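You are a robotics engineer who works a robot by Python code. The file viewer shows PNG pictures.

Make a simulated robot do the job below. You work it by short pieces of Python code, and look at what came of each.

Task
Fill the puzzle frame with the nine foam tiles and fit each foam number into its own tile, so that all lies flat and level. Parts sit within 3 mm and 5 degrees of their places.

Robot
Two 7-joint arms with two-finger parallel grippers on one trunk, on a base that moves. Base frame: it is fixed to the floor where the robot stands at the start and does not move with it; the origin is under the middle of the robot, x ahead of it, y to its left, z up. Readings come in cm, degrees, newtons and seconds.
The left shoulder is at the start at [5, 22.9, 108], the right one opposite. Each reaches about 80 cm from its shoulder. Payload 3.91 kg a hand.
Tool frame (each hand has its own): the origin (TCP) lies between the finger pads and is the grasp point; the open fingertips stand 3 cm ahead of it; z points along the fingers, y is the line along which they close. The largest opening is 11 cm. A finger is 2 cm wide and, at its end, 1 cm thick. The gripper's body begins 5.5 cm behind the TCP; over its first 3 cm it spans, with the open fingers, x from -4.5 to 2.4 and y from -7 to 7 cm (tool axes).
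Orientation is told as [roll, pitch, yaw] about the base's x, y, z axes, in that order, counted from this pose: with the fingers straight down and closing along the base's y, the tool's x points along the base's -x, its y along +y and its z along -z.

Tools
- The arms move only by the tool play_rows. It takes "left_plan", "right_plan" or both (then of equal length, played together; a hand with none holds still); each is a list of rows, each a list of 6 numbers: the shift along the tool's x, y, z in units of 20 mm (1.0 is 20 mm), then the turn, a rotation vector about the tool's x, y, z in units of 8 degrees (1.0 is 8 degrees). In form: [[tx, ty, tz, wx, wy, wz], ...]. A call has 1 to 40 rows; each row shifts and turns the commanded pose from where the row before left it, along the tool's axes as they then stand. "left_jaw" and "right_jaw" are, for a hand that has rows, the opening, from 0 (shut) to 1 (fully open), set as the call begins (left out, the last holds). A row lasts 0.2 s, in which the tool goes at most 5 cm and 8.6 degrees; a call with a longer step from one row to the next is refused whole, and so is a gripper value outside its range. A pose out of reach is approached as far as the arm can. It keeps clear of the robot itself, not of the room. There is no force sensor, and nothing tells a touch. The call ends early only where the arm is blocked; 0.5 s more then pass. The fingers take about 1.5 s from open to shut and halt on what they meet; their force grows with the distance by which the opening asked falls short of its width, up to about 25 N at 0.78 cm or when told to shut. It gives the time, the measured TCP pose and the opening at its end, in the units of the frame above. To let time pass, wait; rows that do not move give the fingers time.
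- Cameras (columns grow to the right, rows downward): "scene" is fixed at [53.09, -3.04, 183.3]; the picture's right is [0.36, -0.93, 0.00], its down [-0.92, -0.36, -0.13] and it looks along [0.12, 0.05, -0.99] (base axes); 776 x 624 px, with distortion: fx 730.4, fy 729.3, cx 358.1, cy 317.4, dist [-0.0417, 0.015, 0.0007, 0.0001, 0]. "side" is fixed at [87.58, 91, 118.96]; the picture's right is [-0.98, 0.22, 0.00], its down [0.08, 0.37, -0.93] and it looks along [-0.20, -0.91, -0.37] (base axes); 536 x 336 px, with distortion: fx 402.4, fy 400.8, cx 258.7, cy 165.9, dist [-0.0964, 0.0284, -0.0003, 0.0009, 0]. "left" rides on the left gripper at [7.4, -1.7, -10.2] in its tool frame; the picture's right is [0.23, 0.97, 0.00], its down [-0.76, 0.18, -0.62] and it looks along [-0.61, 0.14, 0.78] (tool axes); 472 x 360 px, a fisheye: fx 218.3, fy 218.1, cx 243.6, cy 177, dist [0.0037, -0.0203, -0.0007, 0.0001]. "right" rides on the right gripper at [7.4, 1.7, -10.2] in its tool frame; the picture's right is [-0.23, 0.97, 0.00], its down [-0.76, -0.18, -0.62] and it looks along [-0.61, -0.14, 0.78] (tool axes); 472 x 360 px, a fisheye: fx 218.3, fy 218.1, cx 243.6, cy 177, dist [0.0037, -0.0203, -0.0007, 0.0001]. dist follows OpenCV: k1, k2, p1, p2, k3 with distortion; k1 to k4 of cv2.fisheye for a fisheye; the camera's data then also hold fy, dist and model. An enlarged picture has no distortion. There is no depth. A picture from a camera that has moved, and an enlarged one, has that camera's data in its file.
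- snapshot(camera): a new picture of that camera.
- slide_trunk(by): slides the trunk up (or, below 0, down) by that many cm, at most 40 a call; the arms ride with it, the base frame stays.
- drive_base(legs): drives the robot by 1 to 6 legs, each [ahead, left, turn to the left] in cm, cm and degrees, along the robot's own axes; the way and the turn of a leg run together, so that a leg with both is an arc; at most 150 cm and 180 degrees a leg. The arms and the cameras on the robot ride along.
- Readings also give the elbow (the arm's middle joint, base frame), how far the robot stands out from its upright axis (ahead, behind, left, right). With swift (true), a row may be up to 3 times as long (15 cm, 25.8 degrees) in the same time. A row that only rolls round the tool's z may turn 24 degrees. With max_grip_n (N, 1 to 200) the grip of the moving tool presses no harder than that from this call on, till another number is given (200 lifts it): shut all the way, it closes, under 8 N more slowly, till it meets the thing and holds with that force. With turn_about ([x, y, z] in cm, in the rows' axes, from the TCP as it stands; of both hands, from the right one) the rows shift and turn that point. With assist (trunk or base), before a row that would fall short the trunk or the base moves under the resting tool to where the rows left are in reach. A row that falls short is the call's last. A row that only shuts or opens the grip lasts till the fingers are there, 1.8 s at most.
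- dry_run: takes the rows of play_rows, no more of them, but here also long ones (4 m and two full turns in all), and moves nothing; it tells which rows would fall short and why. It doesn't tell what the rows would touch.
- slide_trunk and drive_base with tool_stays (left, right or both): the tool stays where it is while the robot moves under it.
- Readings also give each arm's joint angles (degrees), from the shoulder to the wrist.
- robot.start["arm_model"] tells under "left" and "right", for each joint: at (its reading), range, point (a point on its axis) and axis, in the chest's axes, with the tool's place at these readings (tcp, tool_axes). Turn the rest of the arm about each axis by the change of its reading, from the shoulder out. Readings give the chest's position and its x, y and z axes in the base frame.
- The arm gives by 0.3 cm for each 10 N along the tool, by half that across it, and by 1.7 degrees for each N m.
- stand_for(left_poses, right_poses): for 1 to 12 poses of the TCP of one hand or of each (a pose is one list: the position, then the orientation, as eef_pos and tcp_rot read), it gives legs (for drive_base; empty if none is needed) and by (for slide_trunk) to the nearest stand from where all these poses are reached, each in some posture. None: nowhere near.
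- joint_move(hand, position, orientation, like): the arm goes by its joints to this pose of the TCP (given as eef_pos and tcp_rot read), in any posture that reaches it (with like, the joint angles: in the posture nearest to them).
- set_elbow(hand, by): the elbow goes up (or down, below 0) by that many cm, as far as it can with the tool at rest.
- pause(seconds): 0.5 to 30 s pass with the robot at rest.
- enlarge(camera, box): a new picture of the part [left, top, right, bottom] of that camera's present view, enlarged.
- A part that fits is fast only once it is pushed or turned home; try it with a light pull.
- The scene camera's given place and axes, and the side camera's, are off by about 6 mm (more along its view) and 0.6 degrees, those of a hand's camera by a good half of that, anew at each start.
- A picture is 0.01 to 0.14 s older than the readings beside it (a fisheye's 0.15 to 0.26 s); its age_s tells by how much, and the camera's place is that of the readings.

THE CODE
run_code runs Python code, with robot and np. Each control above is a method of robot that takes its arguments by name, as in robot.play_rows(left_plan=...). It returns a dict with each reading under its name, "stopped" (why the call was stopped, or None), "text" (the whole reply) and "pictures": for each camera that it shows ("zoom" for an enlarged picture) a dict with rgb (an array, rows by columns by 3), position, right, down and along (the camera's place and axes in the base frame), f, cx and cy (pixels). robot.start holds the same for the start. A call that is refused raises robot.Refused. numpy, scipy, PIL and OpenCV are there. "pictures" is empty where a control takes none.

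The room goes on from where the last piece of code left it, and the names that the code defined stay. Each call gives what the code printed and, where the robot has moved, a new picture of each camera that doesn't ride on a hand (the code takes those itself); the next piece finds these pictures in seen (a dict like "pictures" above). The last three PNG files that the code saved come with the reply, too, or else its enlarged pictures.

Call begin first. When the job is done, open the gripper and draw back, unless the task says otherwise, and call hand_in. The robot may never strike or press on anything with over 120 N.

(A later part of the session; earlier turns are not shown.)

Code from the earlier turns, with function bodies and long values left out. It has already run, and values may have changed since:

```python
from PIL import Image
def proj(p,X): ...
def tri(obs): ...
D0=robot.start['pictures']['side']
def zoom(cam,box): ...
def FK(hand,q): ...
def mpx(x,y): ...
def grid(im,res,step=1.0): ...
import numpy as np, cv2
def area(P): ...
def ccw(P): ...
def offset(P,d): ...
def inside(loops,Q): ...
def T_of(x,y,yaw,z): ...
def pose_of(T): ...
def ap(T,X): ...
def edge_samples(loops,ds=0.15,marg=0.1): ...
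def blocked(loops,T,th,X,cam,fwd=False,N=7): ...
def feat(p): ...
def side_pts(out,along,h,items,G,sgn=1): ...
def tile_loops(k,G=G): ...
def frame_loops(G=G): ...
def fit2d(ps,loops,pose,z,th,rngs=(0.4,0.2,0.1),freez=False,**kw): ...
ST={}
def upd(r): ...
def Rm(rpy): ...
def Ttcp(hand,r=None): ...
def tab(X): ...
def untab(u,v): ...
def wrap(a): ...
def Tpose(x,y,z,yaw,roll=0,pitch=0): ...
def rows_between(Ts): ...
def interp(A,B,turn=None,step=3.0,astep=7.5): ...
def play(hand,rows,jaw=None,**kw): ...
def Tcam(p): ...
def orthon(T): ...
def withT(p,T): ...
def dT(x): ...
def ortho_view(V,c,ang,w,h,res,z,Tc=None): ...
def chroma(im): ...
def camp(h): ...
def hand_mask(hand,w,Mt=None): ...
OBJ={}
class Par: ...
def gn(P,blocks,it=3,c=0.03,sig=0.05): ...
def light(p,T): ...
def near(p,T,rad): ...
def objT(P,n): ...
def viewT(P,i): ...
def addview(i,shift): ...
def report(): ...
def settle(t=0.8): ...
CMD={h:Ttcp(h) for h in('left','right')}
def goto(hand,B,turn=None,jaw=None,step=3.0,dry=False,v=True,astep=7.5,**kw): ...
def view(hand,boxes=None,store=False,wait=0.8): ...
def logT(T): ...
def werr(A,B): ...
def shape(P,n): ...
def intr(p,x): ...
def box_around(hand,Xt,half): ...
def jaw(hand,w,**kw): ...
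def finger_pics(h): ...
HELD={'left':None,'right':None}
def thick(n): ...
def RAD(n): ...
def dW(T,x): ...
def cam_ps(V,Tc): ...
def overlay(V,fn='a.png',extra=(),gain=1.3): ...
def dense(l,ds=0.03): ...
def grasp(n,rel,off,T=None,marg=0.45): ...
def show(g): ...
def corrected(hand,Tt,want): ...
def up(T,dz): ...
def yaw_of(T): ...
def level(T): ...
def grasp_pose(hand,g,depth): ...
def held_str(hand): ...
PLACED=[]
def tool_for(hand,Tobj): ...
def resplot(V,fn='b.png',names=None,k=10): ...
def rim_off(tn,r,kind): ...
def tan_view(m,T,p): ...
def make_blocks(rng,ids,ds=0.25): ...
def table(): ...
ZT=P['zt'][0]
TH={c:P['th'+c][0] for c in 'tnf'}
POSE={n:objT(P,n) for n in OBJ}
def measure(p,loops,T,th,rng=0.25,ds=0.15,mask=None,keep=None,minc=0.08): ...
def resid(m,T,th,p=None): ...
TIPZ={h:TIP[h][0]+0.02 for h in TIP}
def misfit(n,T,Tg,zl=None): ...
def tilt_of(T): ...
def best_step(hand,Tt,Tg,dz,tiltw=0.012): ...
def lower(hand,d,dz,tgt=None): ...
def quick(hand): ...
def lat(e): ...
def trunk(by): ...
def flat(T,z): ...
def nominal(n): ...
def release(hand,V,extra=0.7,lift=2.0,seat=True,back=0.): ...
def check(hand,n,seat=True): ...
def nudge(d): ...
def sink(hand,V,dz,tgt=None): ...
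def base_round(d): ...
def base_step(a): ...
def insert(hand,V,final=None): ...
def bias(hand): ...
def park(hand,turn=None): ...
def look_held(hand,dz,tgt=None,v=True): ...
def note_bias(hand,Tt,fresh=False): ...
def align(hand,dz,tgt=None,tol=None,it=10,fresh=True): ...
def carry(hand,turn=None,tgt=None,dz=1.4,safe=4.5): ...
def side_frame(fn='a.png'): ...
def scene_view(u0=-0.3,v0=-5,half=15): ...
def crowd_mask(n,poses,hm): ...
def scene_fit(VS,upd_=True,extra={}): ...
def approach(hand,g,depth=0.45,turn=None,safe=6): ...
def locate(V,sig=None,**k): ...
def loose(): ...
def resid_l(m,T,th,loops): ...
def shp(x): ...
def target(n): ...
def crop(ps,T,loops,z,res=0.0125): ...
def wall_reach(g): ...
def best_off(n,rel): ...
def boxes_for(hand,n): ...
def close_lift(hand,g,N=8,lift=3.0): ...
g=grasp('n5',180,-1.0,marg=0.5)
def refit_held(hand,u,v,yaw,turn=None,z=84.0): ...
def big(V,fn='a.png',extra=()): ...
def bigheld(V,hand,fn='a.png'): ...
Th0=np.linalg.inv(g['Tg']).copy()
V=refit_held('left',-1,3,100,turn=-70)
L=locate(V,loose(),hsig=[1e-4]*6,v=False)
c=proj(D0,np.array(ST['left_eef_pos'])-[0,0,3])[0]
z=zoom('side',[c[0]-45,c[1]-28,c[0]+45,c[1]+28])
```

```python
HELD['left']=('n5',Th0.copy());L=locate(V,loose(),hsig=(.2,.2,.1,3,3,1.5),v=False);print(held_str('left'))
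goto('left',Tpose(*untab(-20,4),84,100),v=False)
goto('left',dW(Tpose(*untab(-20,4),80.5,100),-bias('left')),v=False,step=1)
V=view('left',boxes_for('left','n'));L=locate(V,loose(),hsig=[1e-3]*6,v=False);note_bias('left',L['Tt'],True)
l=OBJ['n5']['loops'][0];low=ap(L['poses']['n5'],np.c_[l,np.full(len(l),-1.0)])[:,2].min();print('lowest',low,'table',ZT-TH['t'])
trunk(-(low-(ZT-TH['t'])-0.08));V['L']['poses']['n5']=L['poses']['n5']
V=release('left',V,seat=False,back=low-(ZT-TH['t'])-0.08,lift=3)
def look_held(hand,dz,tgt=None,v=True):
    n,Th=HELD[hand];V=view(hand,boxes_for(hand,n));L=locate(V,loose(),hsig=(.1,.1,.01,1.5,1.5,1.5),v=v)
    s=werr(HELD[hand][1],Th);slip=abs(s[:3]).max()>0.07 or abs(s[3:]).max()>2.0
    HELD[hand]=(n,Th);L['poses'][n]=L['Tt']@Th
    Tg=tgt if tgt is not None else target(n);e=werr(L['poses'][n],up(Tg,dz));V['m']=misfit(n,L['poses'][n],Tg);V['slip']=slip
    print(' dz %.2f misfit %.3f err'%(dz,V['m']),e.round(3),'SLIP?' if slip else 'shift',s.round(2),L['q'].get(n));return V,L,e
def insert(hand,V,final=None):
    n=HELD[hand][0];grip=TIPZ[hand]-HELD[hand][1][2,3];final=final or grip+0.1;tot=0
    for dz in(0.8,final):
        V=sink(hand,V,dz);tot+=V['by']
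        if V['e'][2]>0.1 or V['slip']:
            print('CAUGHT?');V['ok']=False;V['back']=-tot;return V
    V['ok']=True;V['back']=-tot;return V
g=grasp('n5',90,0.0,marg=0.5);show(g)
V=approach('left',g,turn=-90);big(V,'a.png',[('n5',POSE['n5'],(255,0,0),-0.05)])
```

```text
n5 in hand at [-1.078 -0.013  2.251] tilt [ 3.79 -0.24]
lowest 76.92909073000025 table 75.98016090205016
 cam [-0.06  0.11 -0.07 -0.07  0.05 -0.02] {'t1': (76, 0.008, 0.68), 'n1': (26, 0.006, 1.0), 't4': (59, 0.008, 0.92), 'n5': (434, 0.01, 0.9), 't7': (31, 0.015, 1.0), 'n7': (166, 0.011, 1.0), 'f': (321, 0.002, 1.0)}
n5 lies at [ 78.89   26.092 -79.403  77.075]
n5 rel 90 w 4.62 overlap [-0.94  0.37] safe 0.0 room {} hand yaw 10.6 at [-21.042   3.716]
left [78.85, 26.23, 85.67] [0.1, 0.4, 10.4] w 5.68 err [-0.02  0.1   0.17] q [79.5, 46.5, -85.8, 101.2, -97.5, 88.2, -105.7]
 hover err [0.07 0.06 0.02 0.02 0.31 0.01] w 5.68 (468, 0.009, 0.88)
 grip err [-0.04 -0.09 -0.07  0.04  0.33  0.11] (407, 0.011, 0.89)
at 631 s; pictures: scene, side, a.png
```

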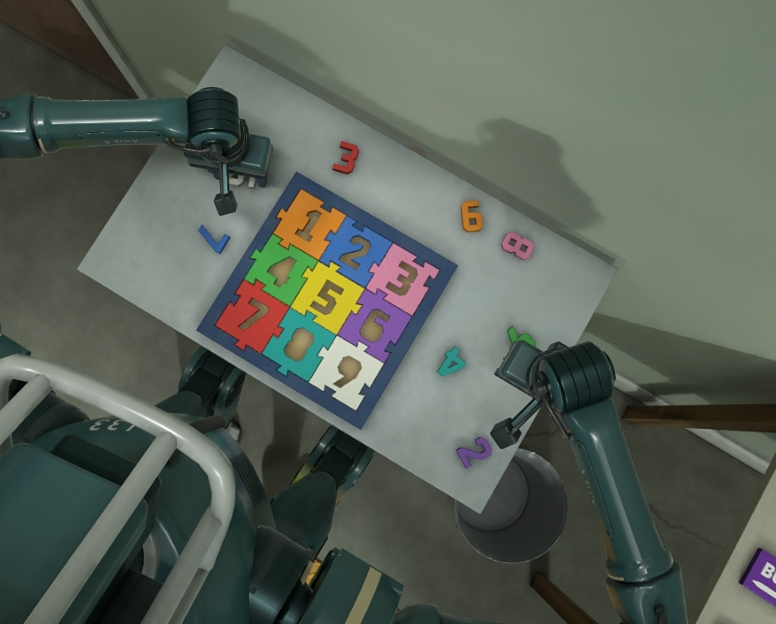

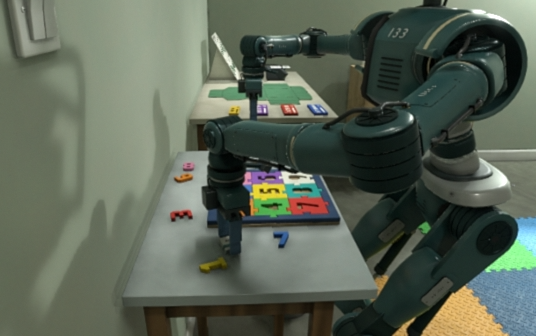

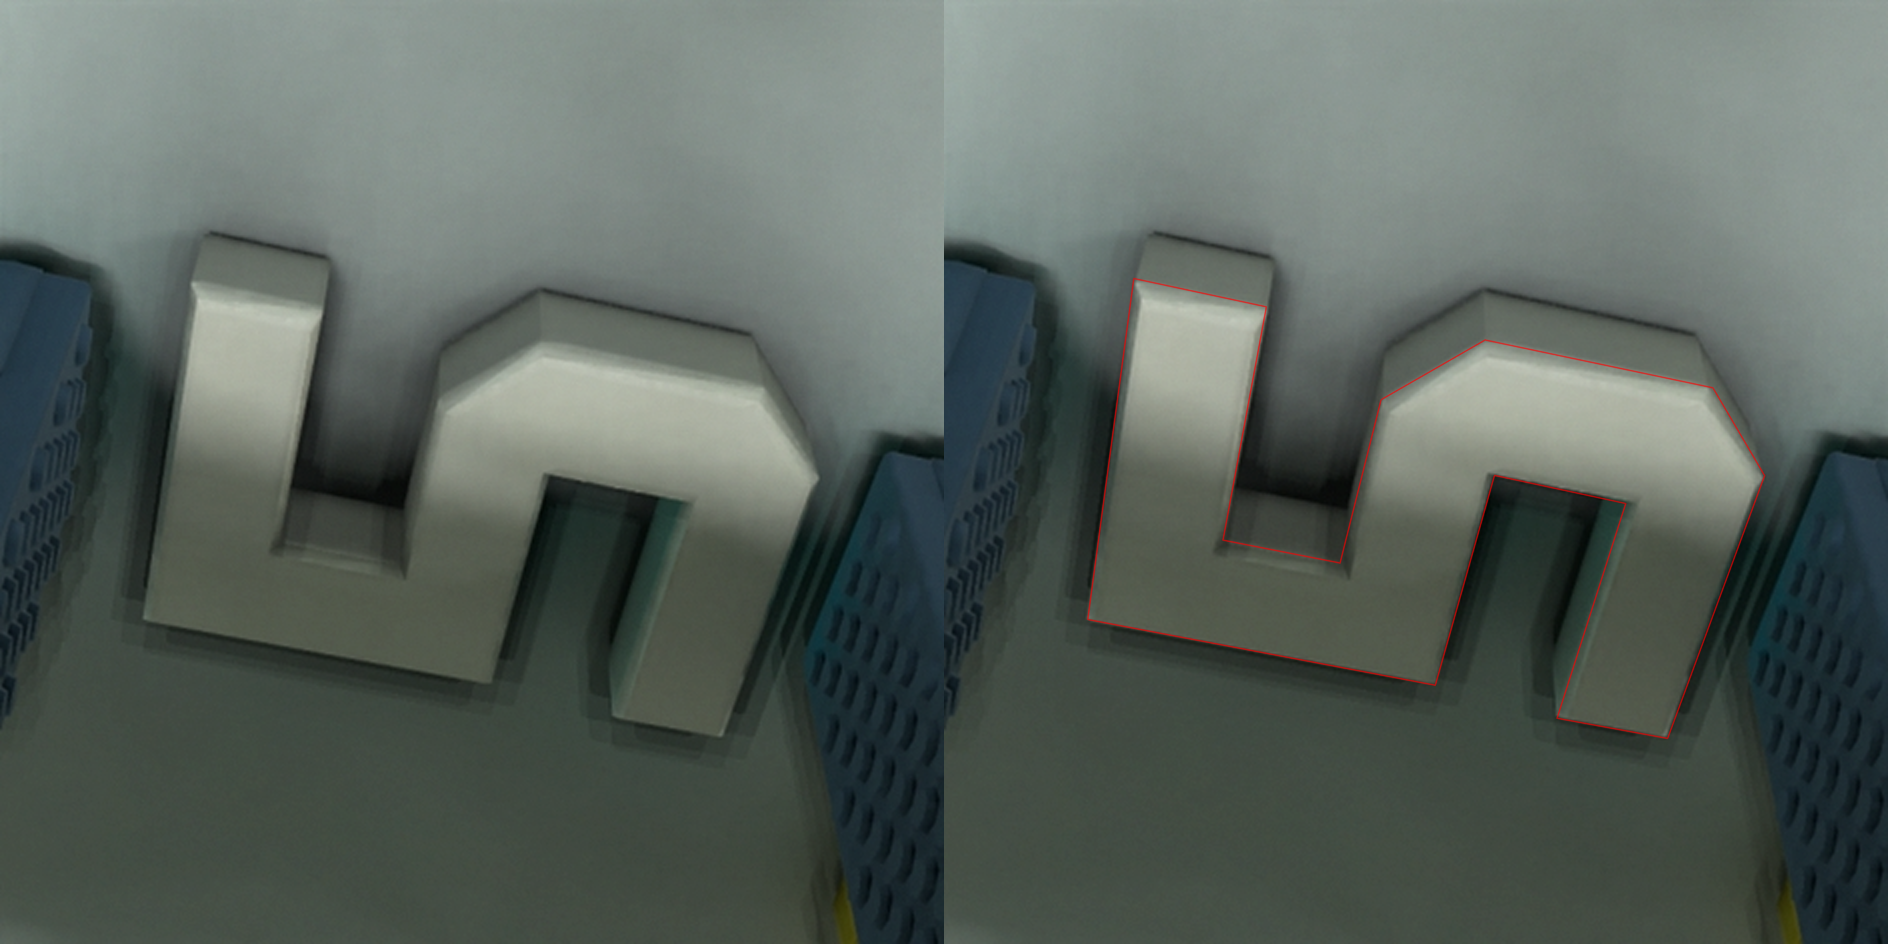

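```python
VS=scene_view();scene_fit(VS)
POSE['n5']=flat(POSE['n5'],ZT)
V=close_lift('left',g,lift=4)
V=refit_held('left',-1,3,80,turn=70)
V=carry('left',dz=1.4);bigheld(V,'left')
```

```text
frame seen off by [ 0.008 -0.     0.001  0.002 -0.003  0.02 ]
t2 scene [ 0.031  0.008 -0.061] kept [ 0.031  0.008 -0.062] (141, 0.011, 1.0)
t4 scene [0.029 0.016 0.009] kept [0.034 0.017 0.023] (85, 0.006, 1.0)
t1 scene [ 0.03  -0.017 -0.176] kept [ 0.03  -0.017 -0.193] (110, 0.004, 1.0)
t5 scene [-0.041  0.032 -0.237] kept [ 0.035  0.021 -0.321] (119, 0.01, 0.99)
t3 scene [-0.015 -0.001 -0.169] kept [-0.015 -0.001 -0.19 ] (106, 0.014, 0.99)
t6 scene [-0.012  0.017  0.023] kept [-0.012  0.016  0.009] (94, 0.004, 1.0)
t7 scene [ 0.007 -0.004 -0.191] kept [ 0.008 -0.004 -0.201] (83, 0.007, 1.0)
t9 scene [-0.03   0.01  -0.355] kept [-0.032  0.006 -0.257] (71, 0.005, 1.0)
t8 scene [-0.004  0.011 -0.12 ] kept [ 0.009 -0.007  0.023] (134, 0.004, 1.0)
 closed 4.56 4.56 expected 4.62
  n5 in hand at [-0.087 -0.005  2.54 ] tilt [0.03 0.26] (299, 0.016, 0.88) vs plan [ 0.09  0.01 -0.2 ]
  after lift shift [-0.03  0.    0.03  0.41 -0.49  0.14] w 4.56 (248, 0.004, 0.9)
  refit shift [-0.007  0.004  0.002  0.165 -0.073 -0.111] (316, 0.008, 0.99) n5 in hand at [-0.095 -0.001  2.542] tilt [0.11 0.43]
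left [66.3, 7.12, 85.39] [0.3, 0.3, 79.7] w 4.56 err [0.15 0.21 0.42] q [75.5, 16.5, -85.1, 106.3, -102.8, 94.2, -2.3]
 cam [ 0.    0.04 -0.15  0.05 -0.04  0.01] {'t1': (20, 0.008, 1.0), 't2': (241, 0.006, 1.0), 't3': (61, 0.009, 0.95), 'n3': (46, 0.011, 0.98), 't4': (52, 0.024, 0.9), 't5': (80, 0.003, 0.99), 't6': (180, 0.004, 0.92), 't8': (96, 0.004, 0.97), 't9': (120, 0.055, 0.46), 'f': (257, 0.011, 0.97), 'n5': (316, 0.005, 1.0)}
 dz 1.40 misfit 0.117 err [-0.108 -0.027  0.204 -0.23  -0.045 -0.115] shift [ 0.    0.01 -0.    1.24 -0.36  0.67] (316, 0.005, 1.0)
   arm [ 0.1 -0.  -0.2  0.   0.   0. ]
 dz 1.40 misfit 0.012 err [-0.01   0.005  0.008 -0.151 -0.015 -0.068] shift [-0.    0.01 -0.    1.6  -0.25  0.92] (245, 0.005, 0.97)
at 644 s; pictures: scene, side, c.png, a.png
```

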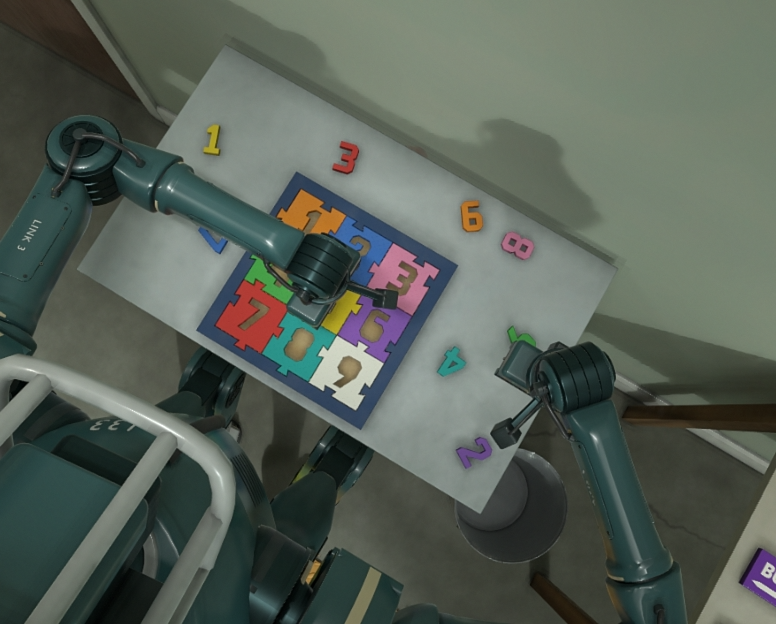

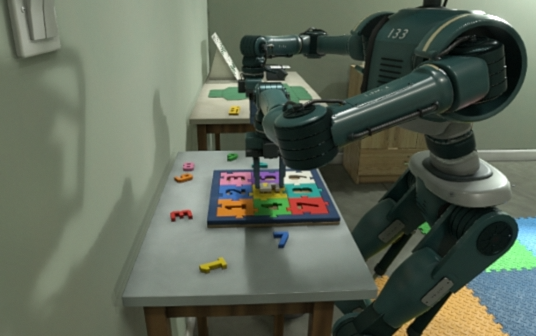

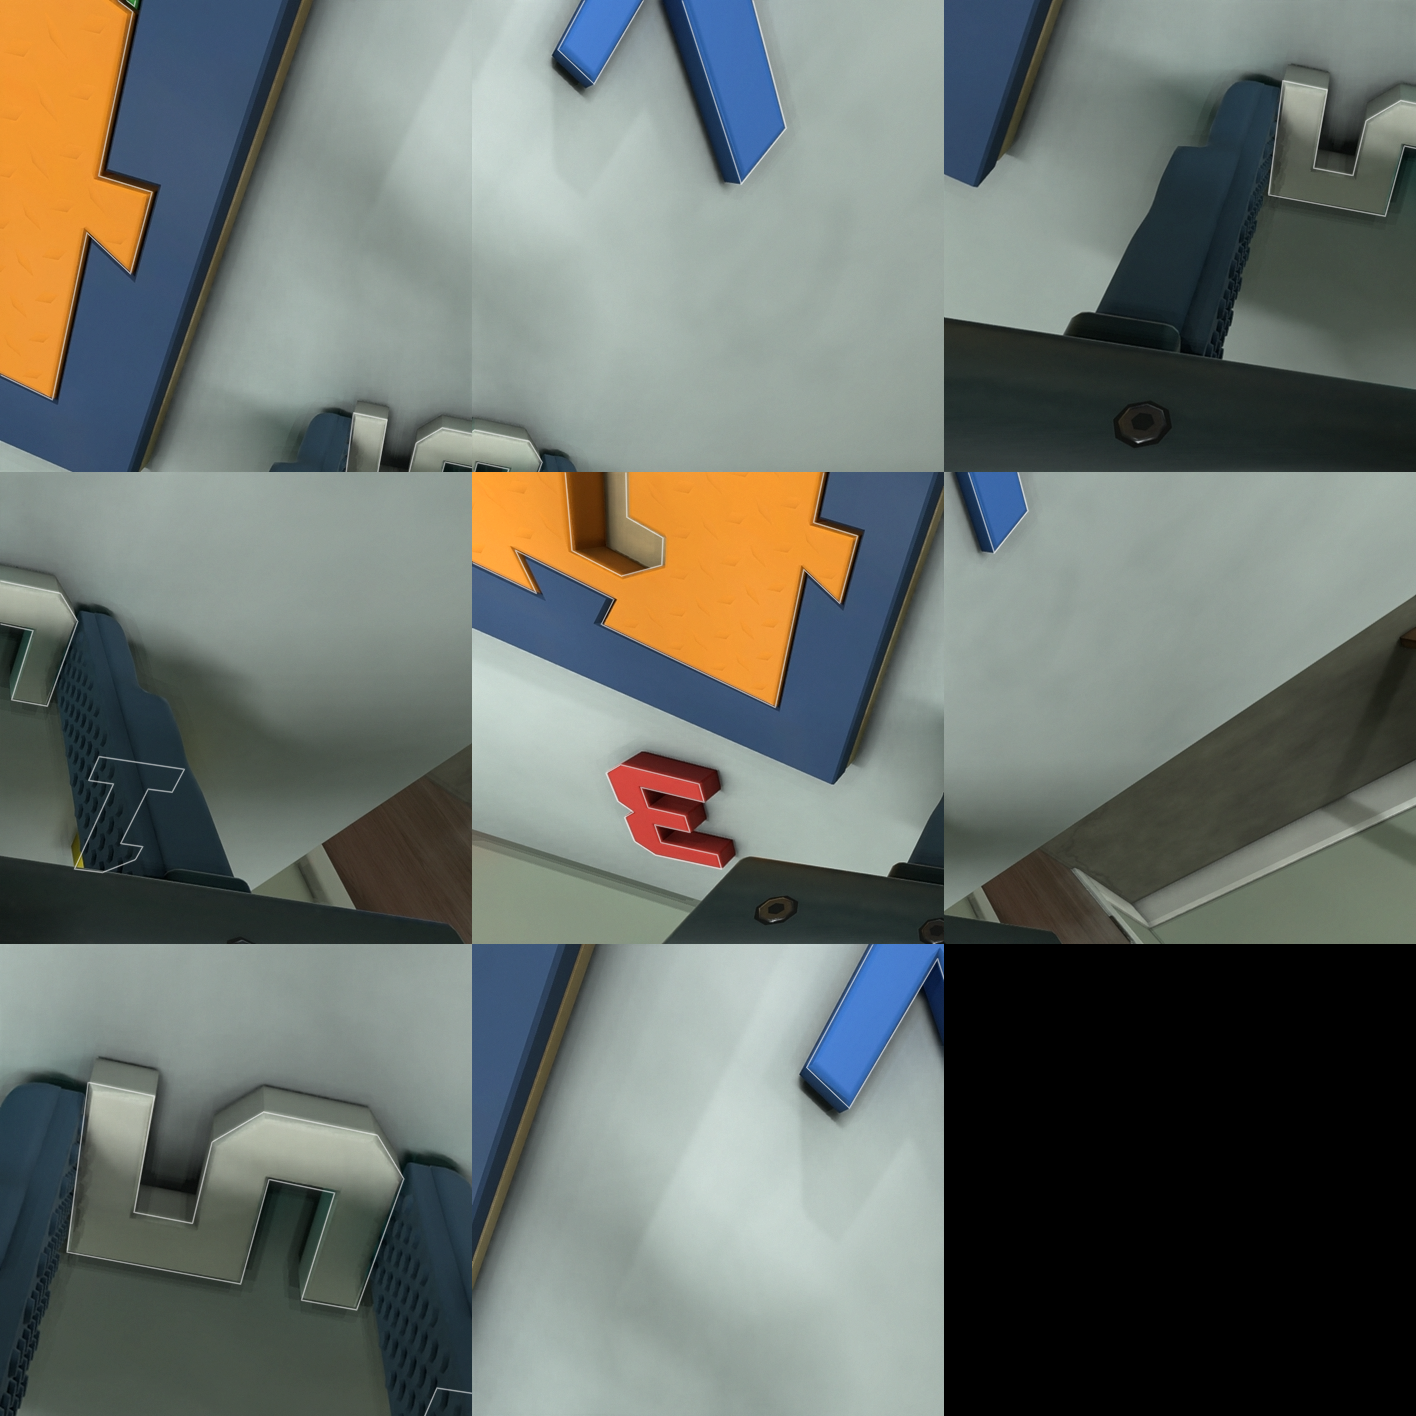

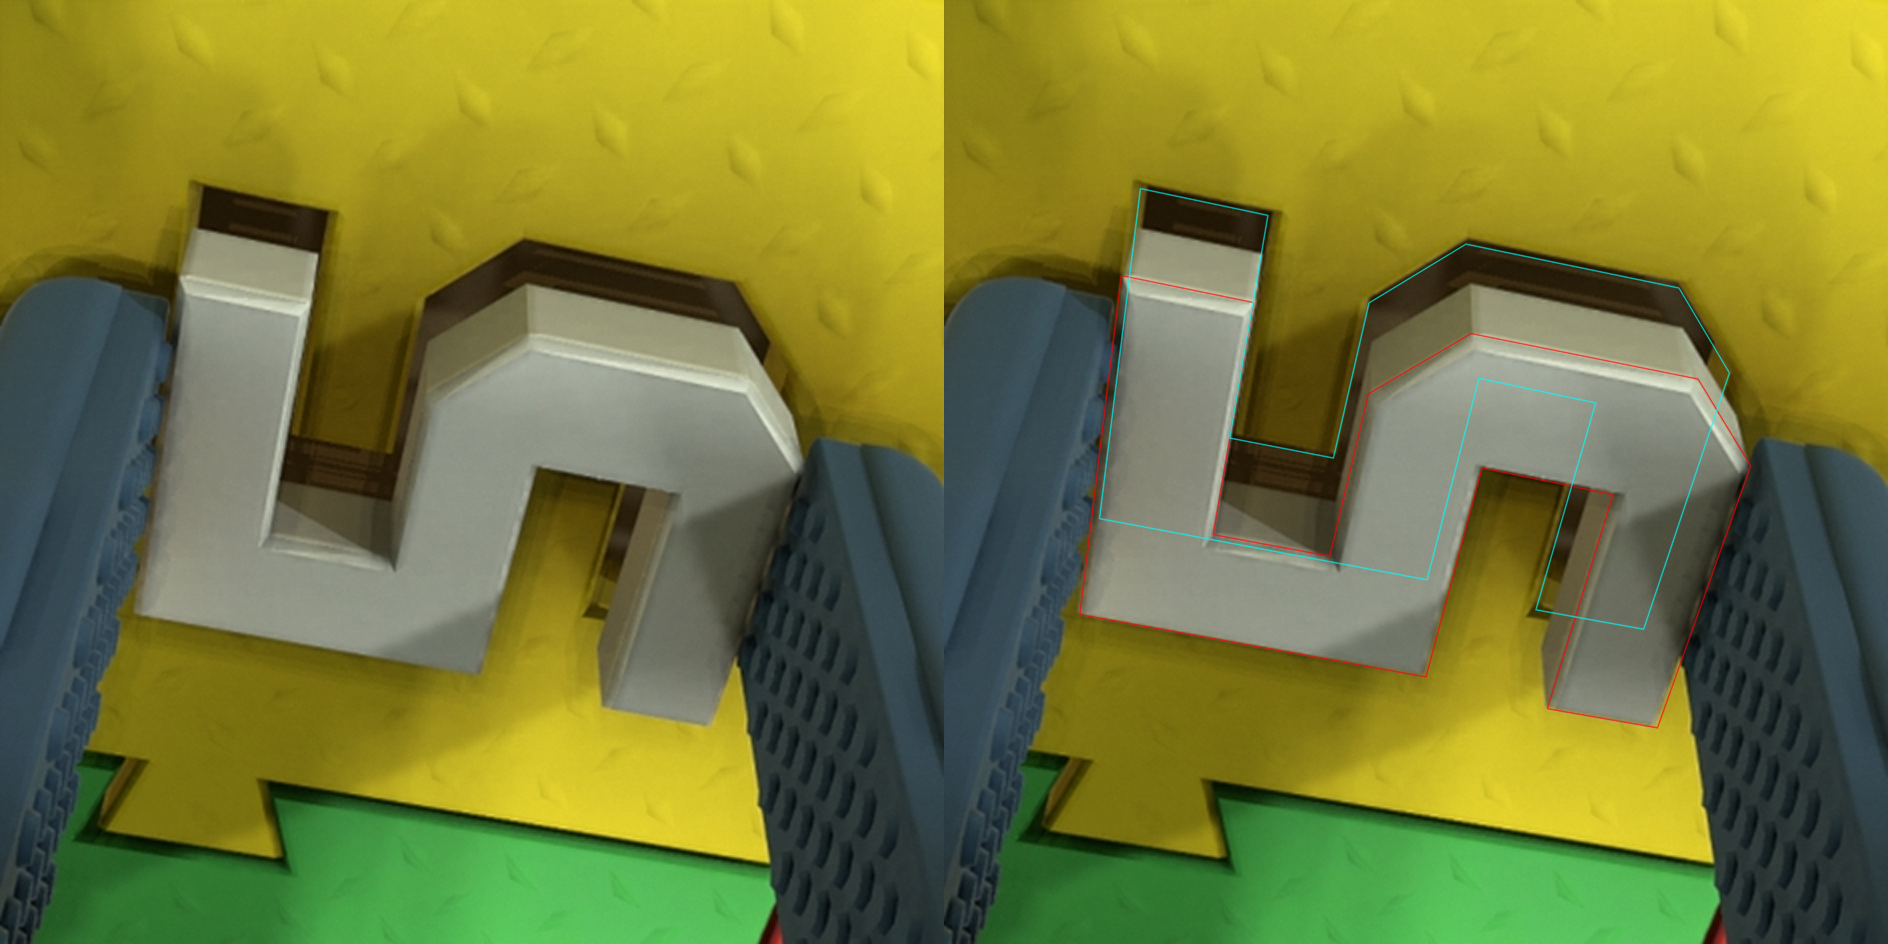

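```python
def look_held(hand,dz,tgt=None,v=True):
    n,Th=HELD[hand];V=view(hand,boxes_for(hand,n));L=locate(V,loose(),hsig=(.1,.1,.01,.2,1.5,1.5),v=v)
    s=werr(HELD[hand][1],Th);slip=abs(s[:3]).max()>0.07 or abs(s[4:]).max()>2.0
    HELD[hand]=(n,Th);L['poses'][n]=L['Tt']@Th
    Tg=tgt if tgt is not None else target(n);e=werr(L['poses'][n],up(Tg,dz));V['m']=misfit(n,L['poses'][n],Tg);V['slip']=slip
    print(' dz %.2f misfit %.3f err'%(dz,V['m']),e.round(3),'SLIP?' if slip else 'shift',s.round(2),L['q'].get(n));return V,L,e
V=insert('left',V);bigheld(V,'left')
```

```text
dz 0.80 misfit 0.009 err [-0.004 -0.002  0.004 -0.13  -0.006 -0.071] shift [-0.02  0.01  0.    0.12  0.12  0.15] (140, 0.006, 1.0)
 dz 0.51 misfit 0.009 err [-0.006 -0.001 -0.002 -0.132 -0.018 -0.072] shift [-0.01  0.01  0.    0.12 -0.02  0.18] (140, 0.007, 1.0)
at 647 s; pictures: scene, side, a.png
```

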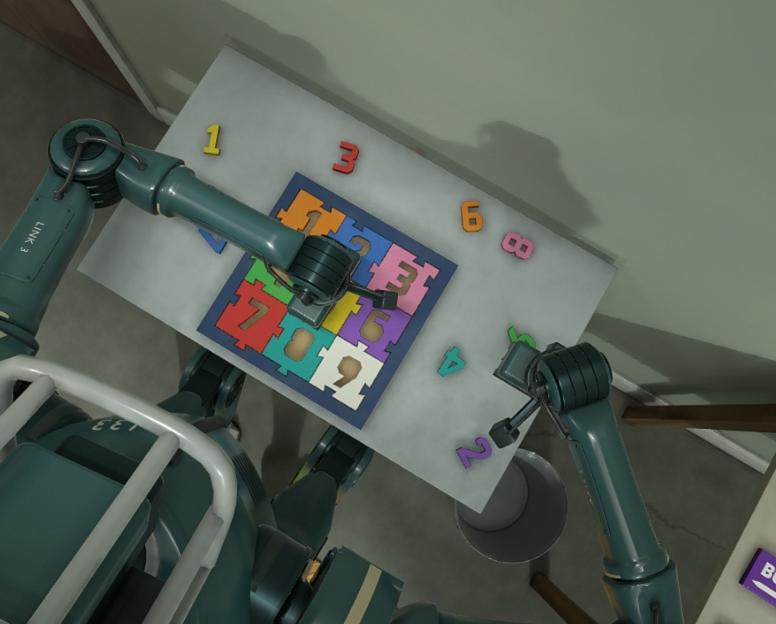

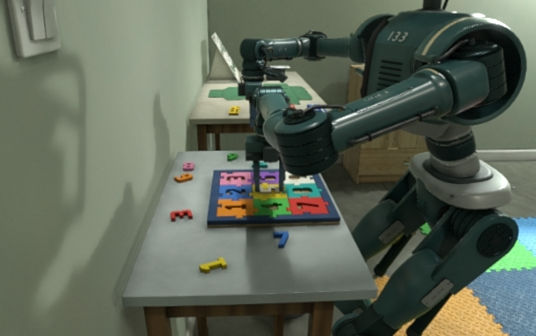

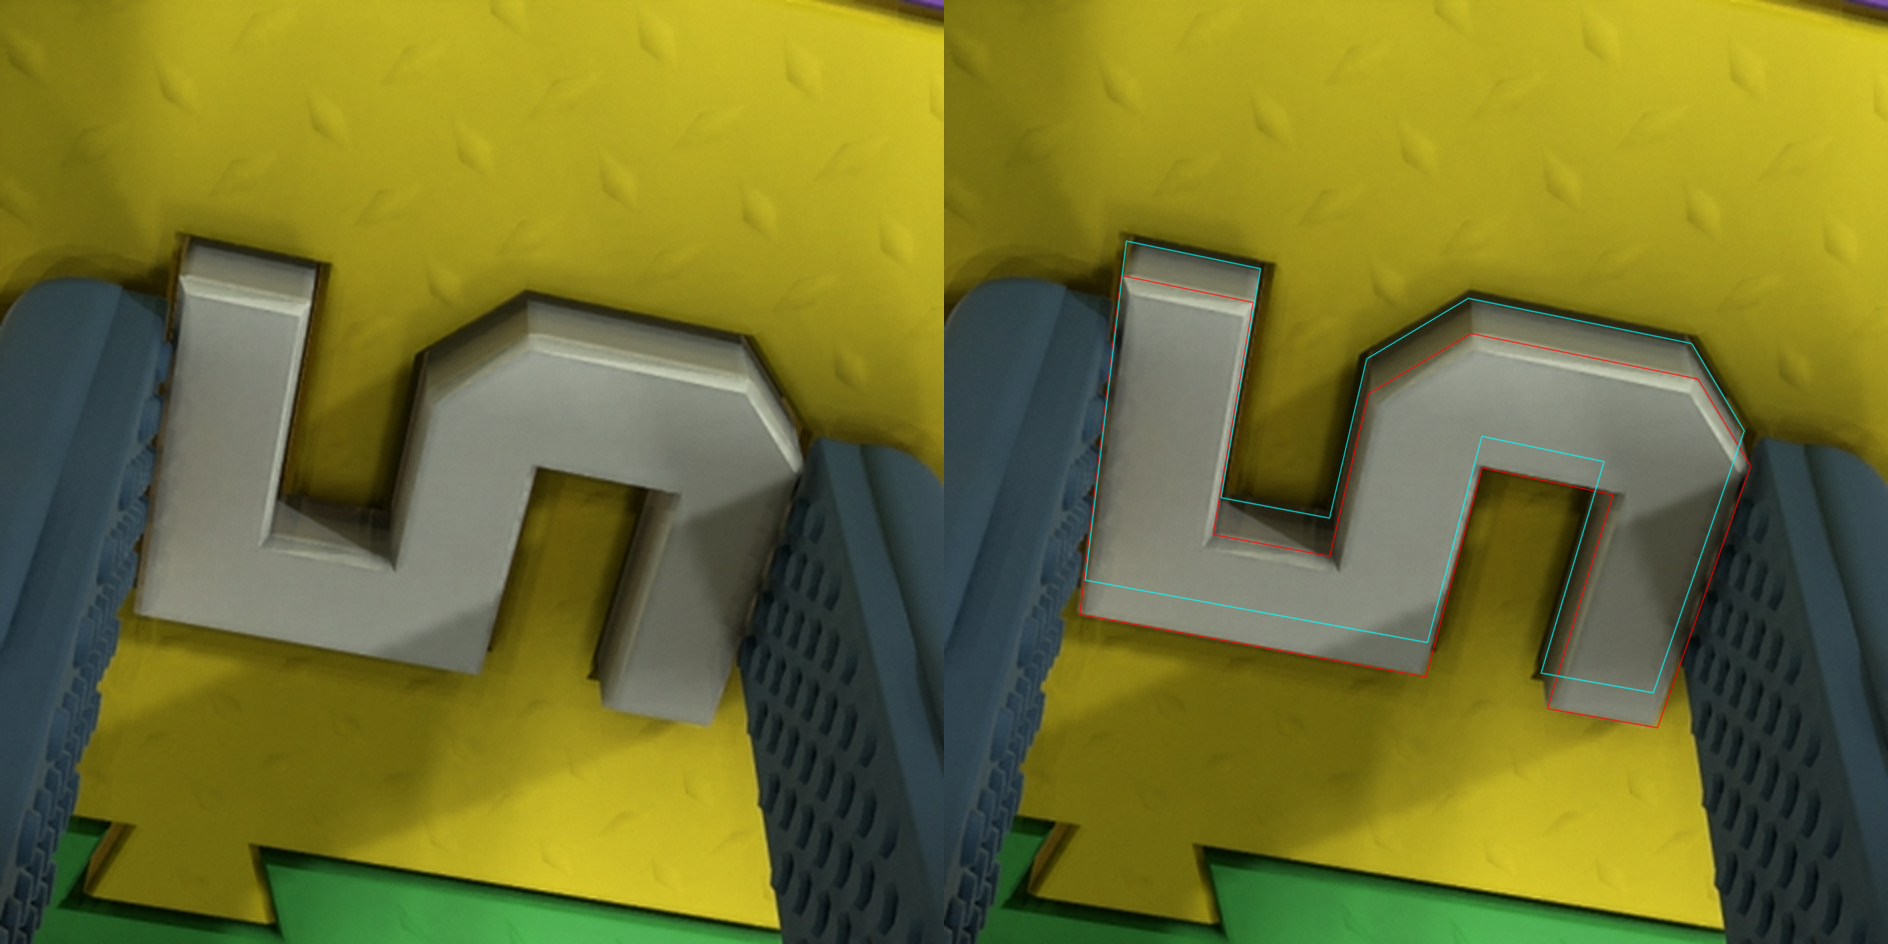

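```python
def release_num(hand,V,fn='a.png'):
    n=HELD[hand][0];w=ST[hand+'_width'];back=V['back']
    jaw(hand,w+0.9);settle(0.5);HELD[hand]=None;POSE[n]=target(n);PLACED.append(n);trunk(back)
    V=view(hand,boxes_for(hand,n));L=locate(V,loose(),v=False);big(V,fn,[(n,POSE[n],(255,0,0),-0.05)]);return V
V=release_num('left',V)
goto('left',up(CMD['left'],5),v=False);goto('left',Tpose(*untab(-20,-6),88,-9.6),turn=-90);side_frame('b.png')
```

```text
left [69.25, 26.79, 88.36] [-0.5, 0.4, -9.5] w 5.5 err [0.13 0.07 0.36] q [79.1, 54.9, -83.0, 124.4, -95.7, 91.7, -111.2]
at 654 s; pictures: scene, side, a.png, b.png
```

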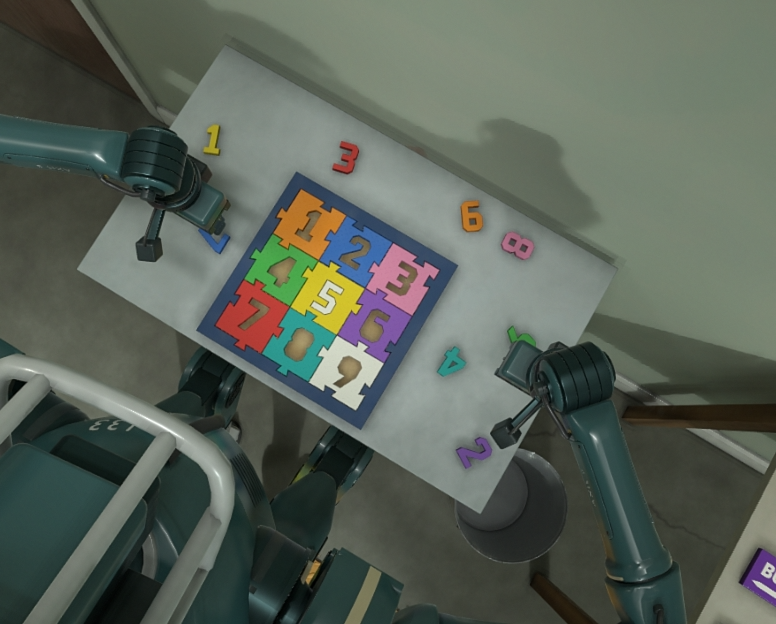

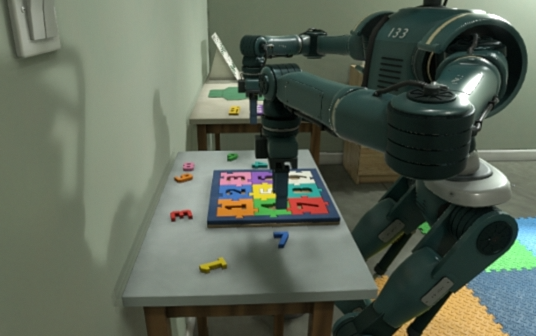

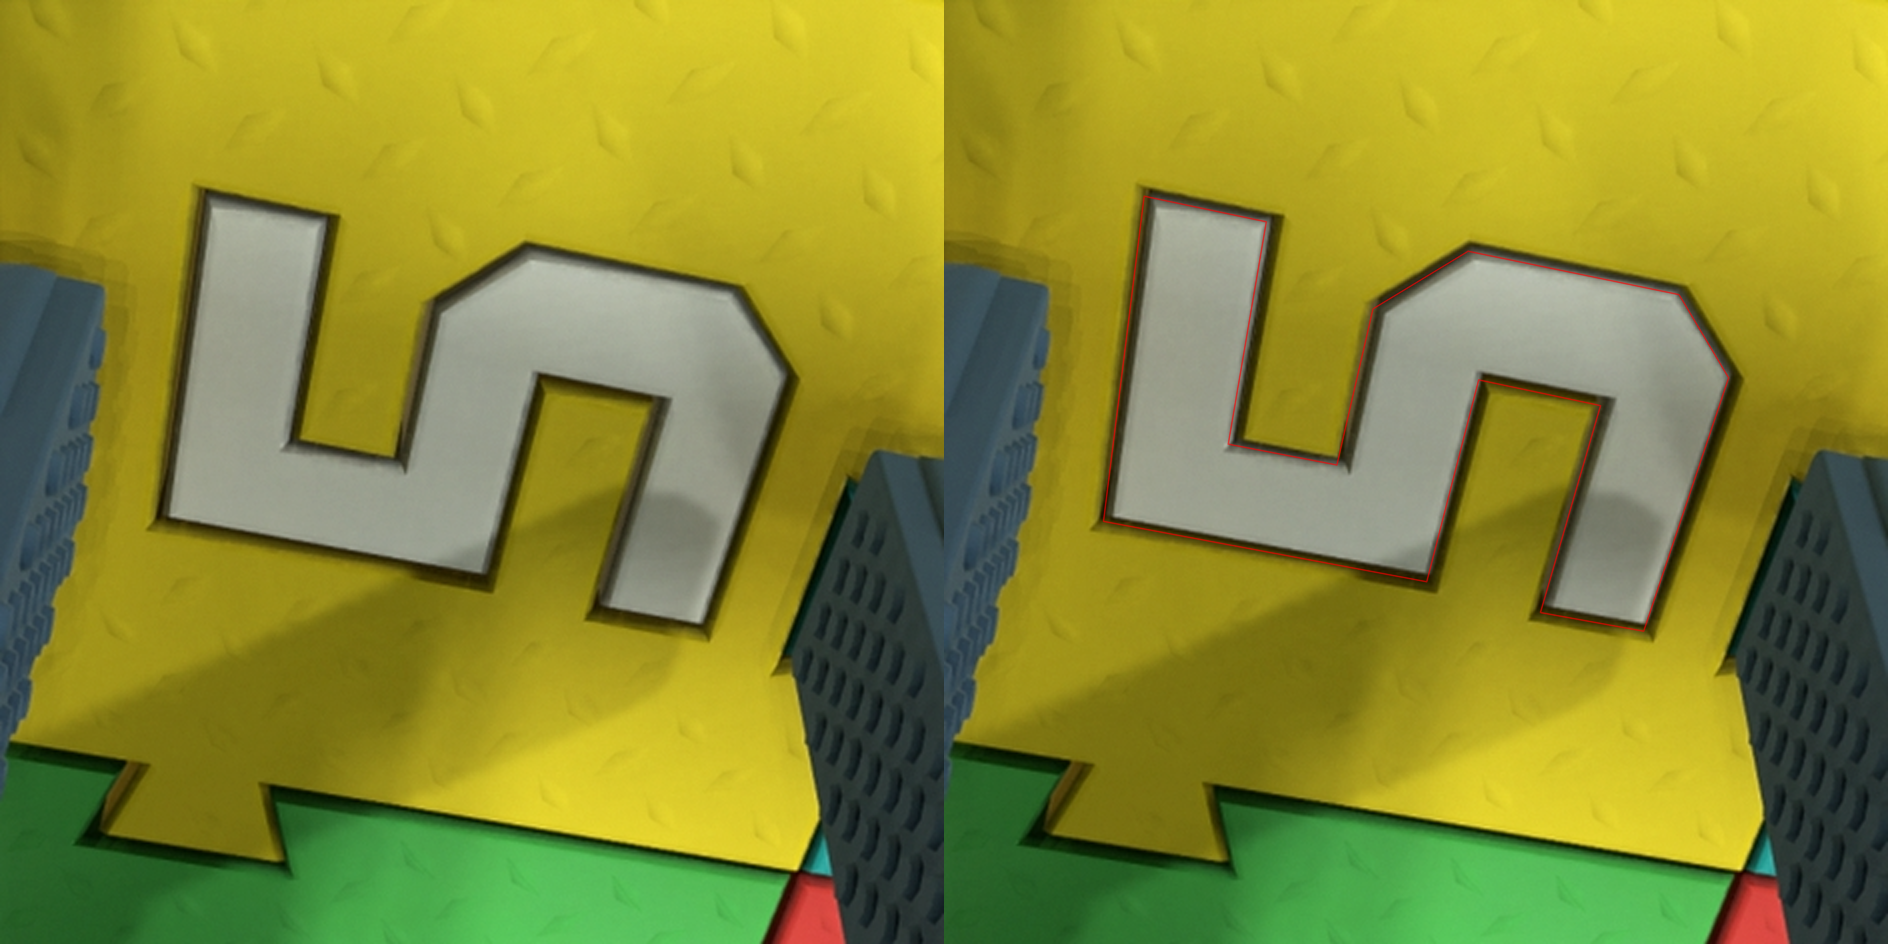

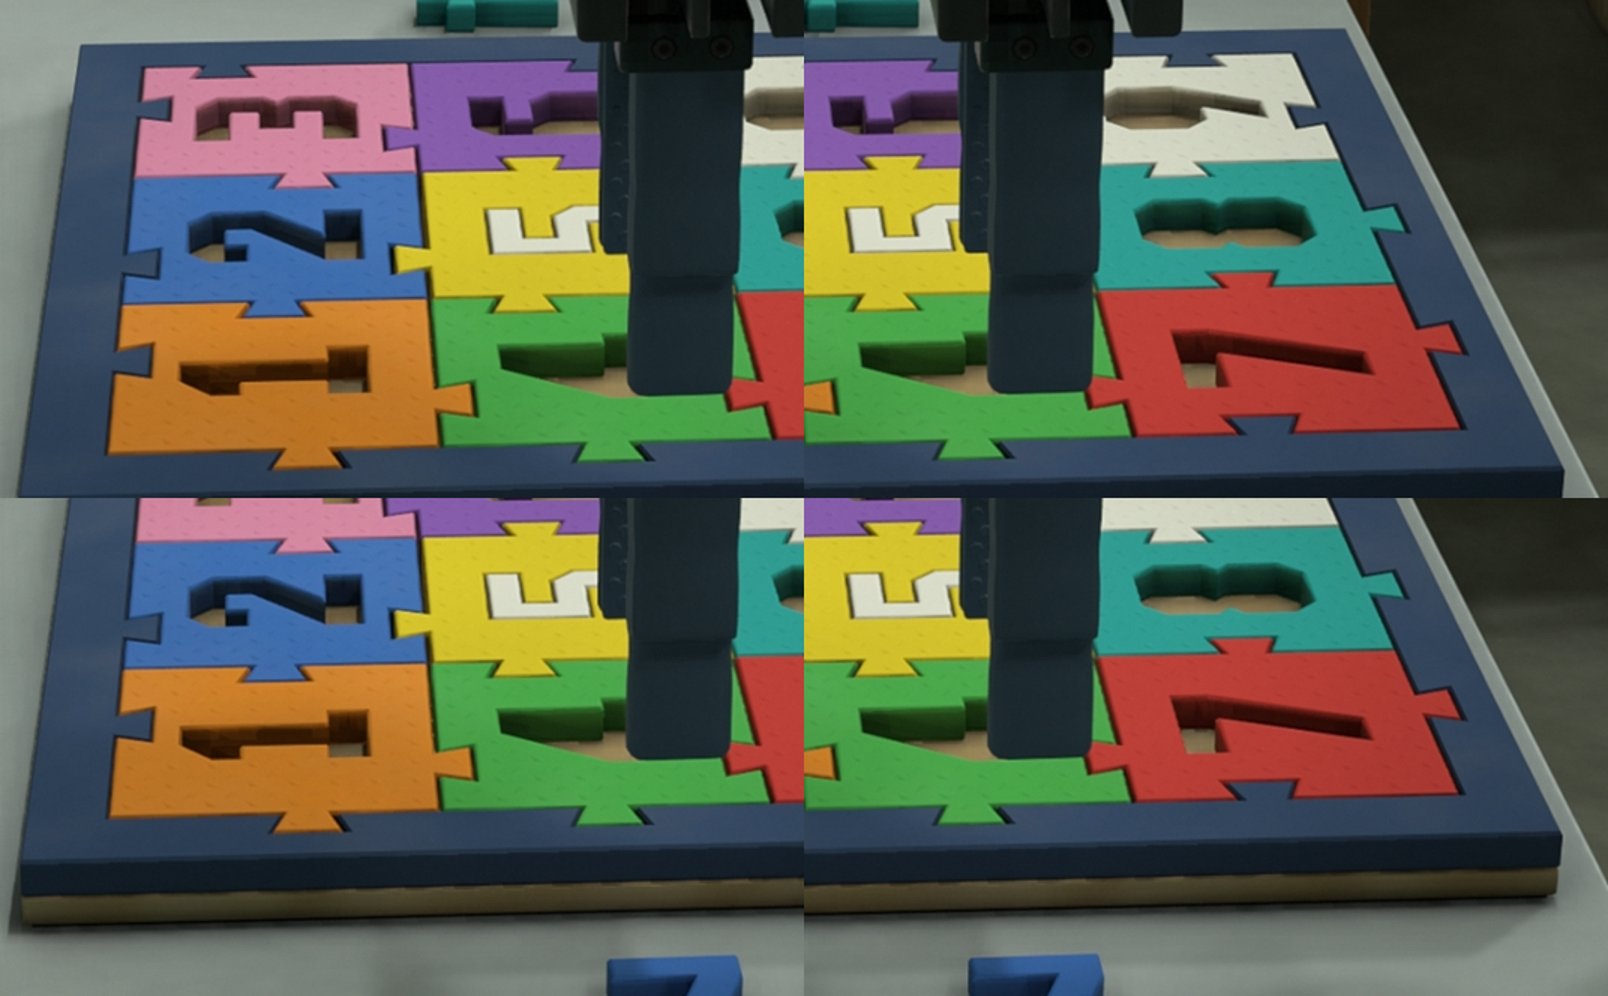

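```python
g=grasp('n2',-90,0,marg=0.5); show(g)
print(HELD, list(PLACED) if 'PLACED' in globals() else None)
```

```text
n2 rel -90 w 4.58 overlap [-0.91  0.89] safe 0.0 room {} hand yaw -131.0 at [ 29.677 -13.912]
{'left': None, 'right': None} ['t2', 't4', 't1', 't5', 't3', 't6', 't7', 't9', 't8', 'n5']
at 654 s; pictures: none, as the robot has not moved
```

```python
park('left')
V=approach('right',g,turn=-121)
overlay(V,'a.png')
```

```text
left [73.79, 36.24, 89.35] [-0.4, 0.3, -9.4] w 5.5 err [0.04 0.16 0.35] q [82.0, 68.1, -83.5, 116.7, -92.5, 90.5, -131.7]
right [52.96, -20.61, 85.46] [0.3, 0.0, -131.6] w 5.58 err [-0.03  0.3  -0.03] q [63.3, 83.1, -77.1, 139.6, -102.7, 83.7, -0.9]
 hover err [-0.3   0.16 -0.11 -0.08 -0.1  -0.14] w 5.58 (397, 0.009, 0.96)
 hover err [-0.05  0.04 -0.02 -0.02 -0.18 -0.14] w 5.58 (434, 0.008, 0.96)
 grip err [-0.04  0.04  0.01 -0.12 -0.11 -0.19] (392, 0.007, 0.97)
at 664 s; pictures: scene, side, a.png
```

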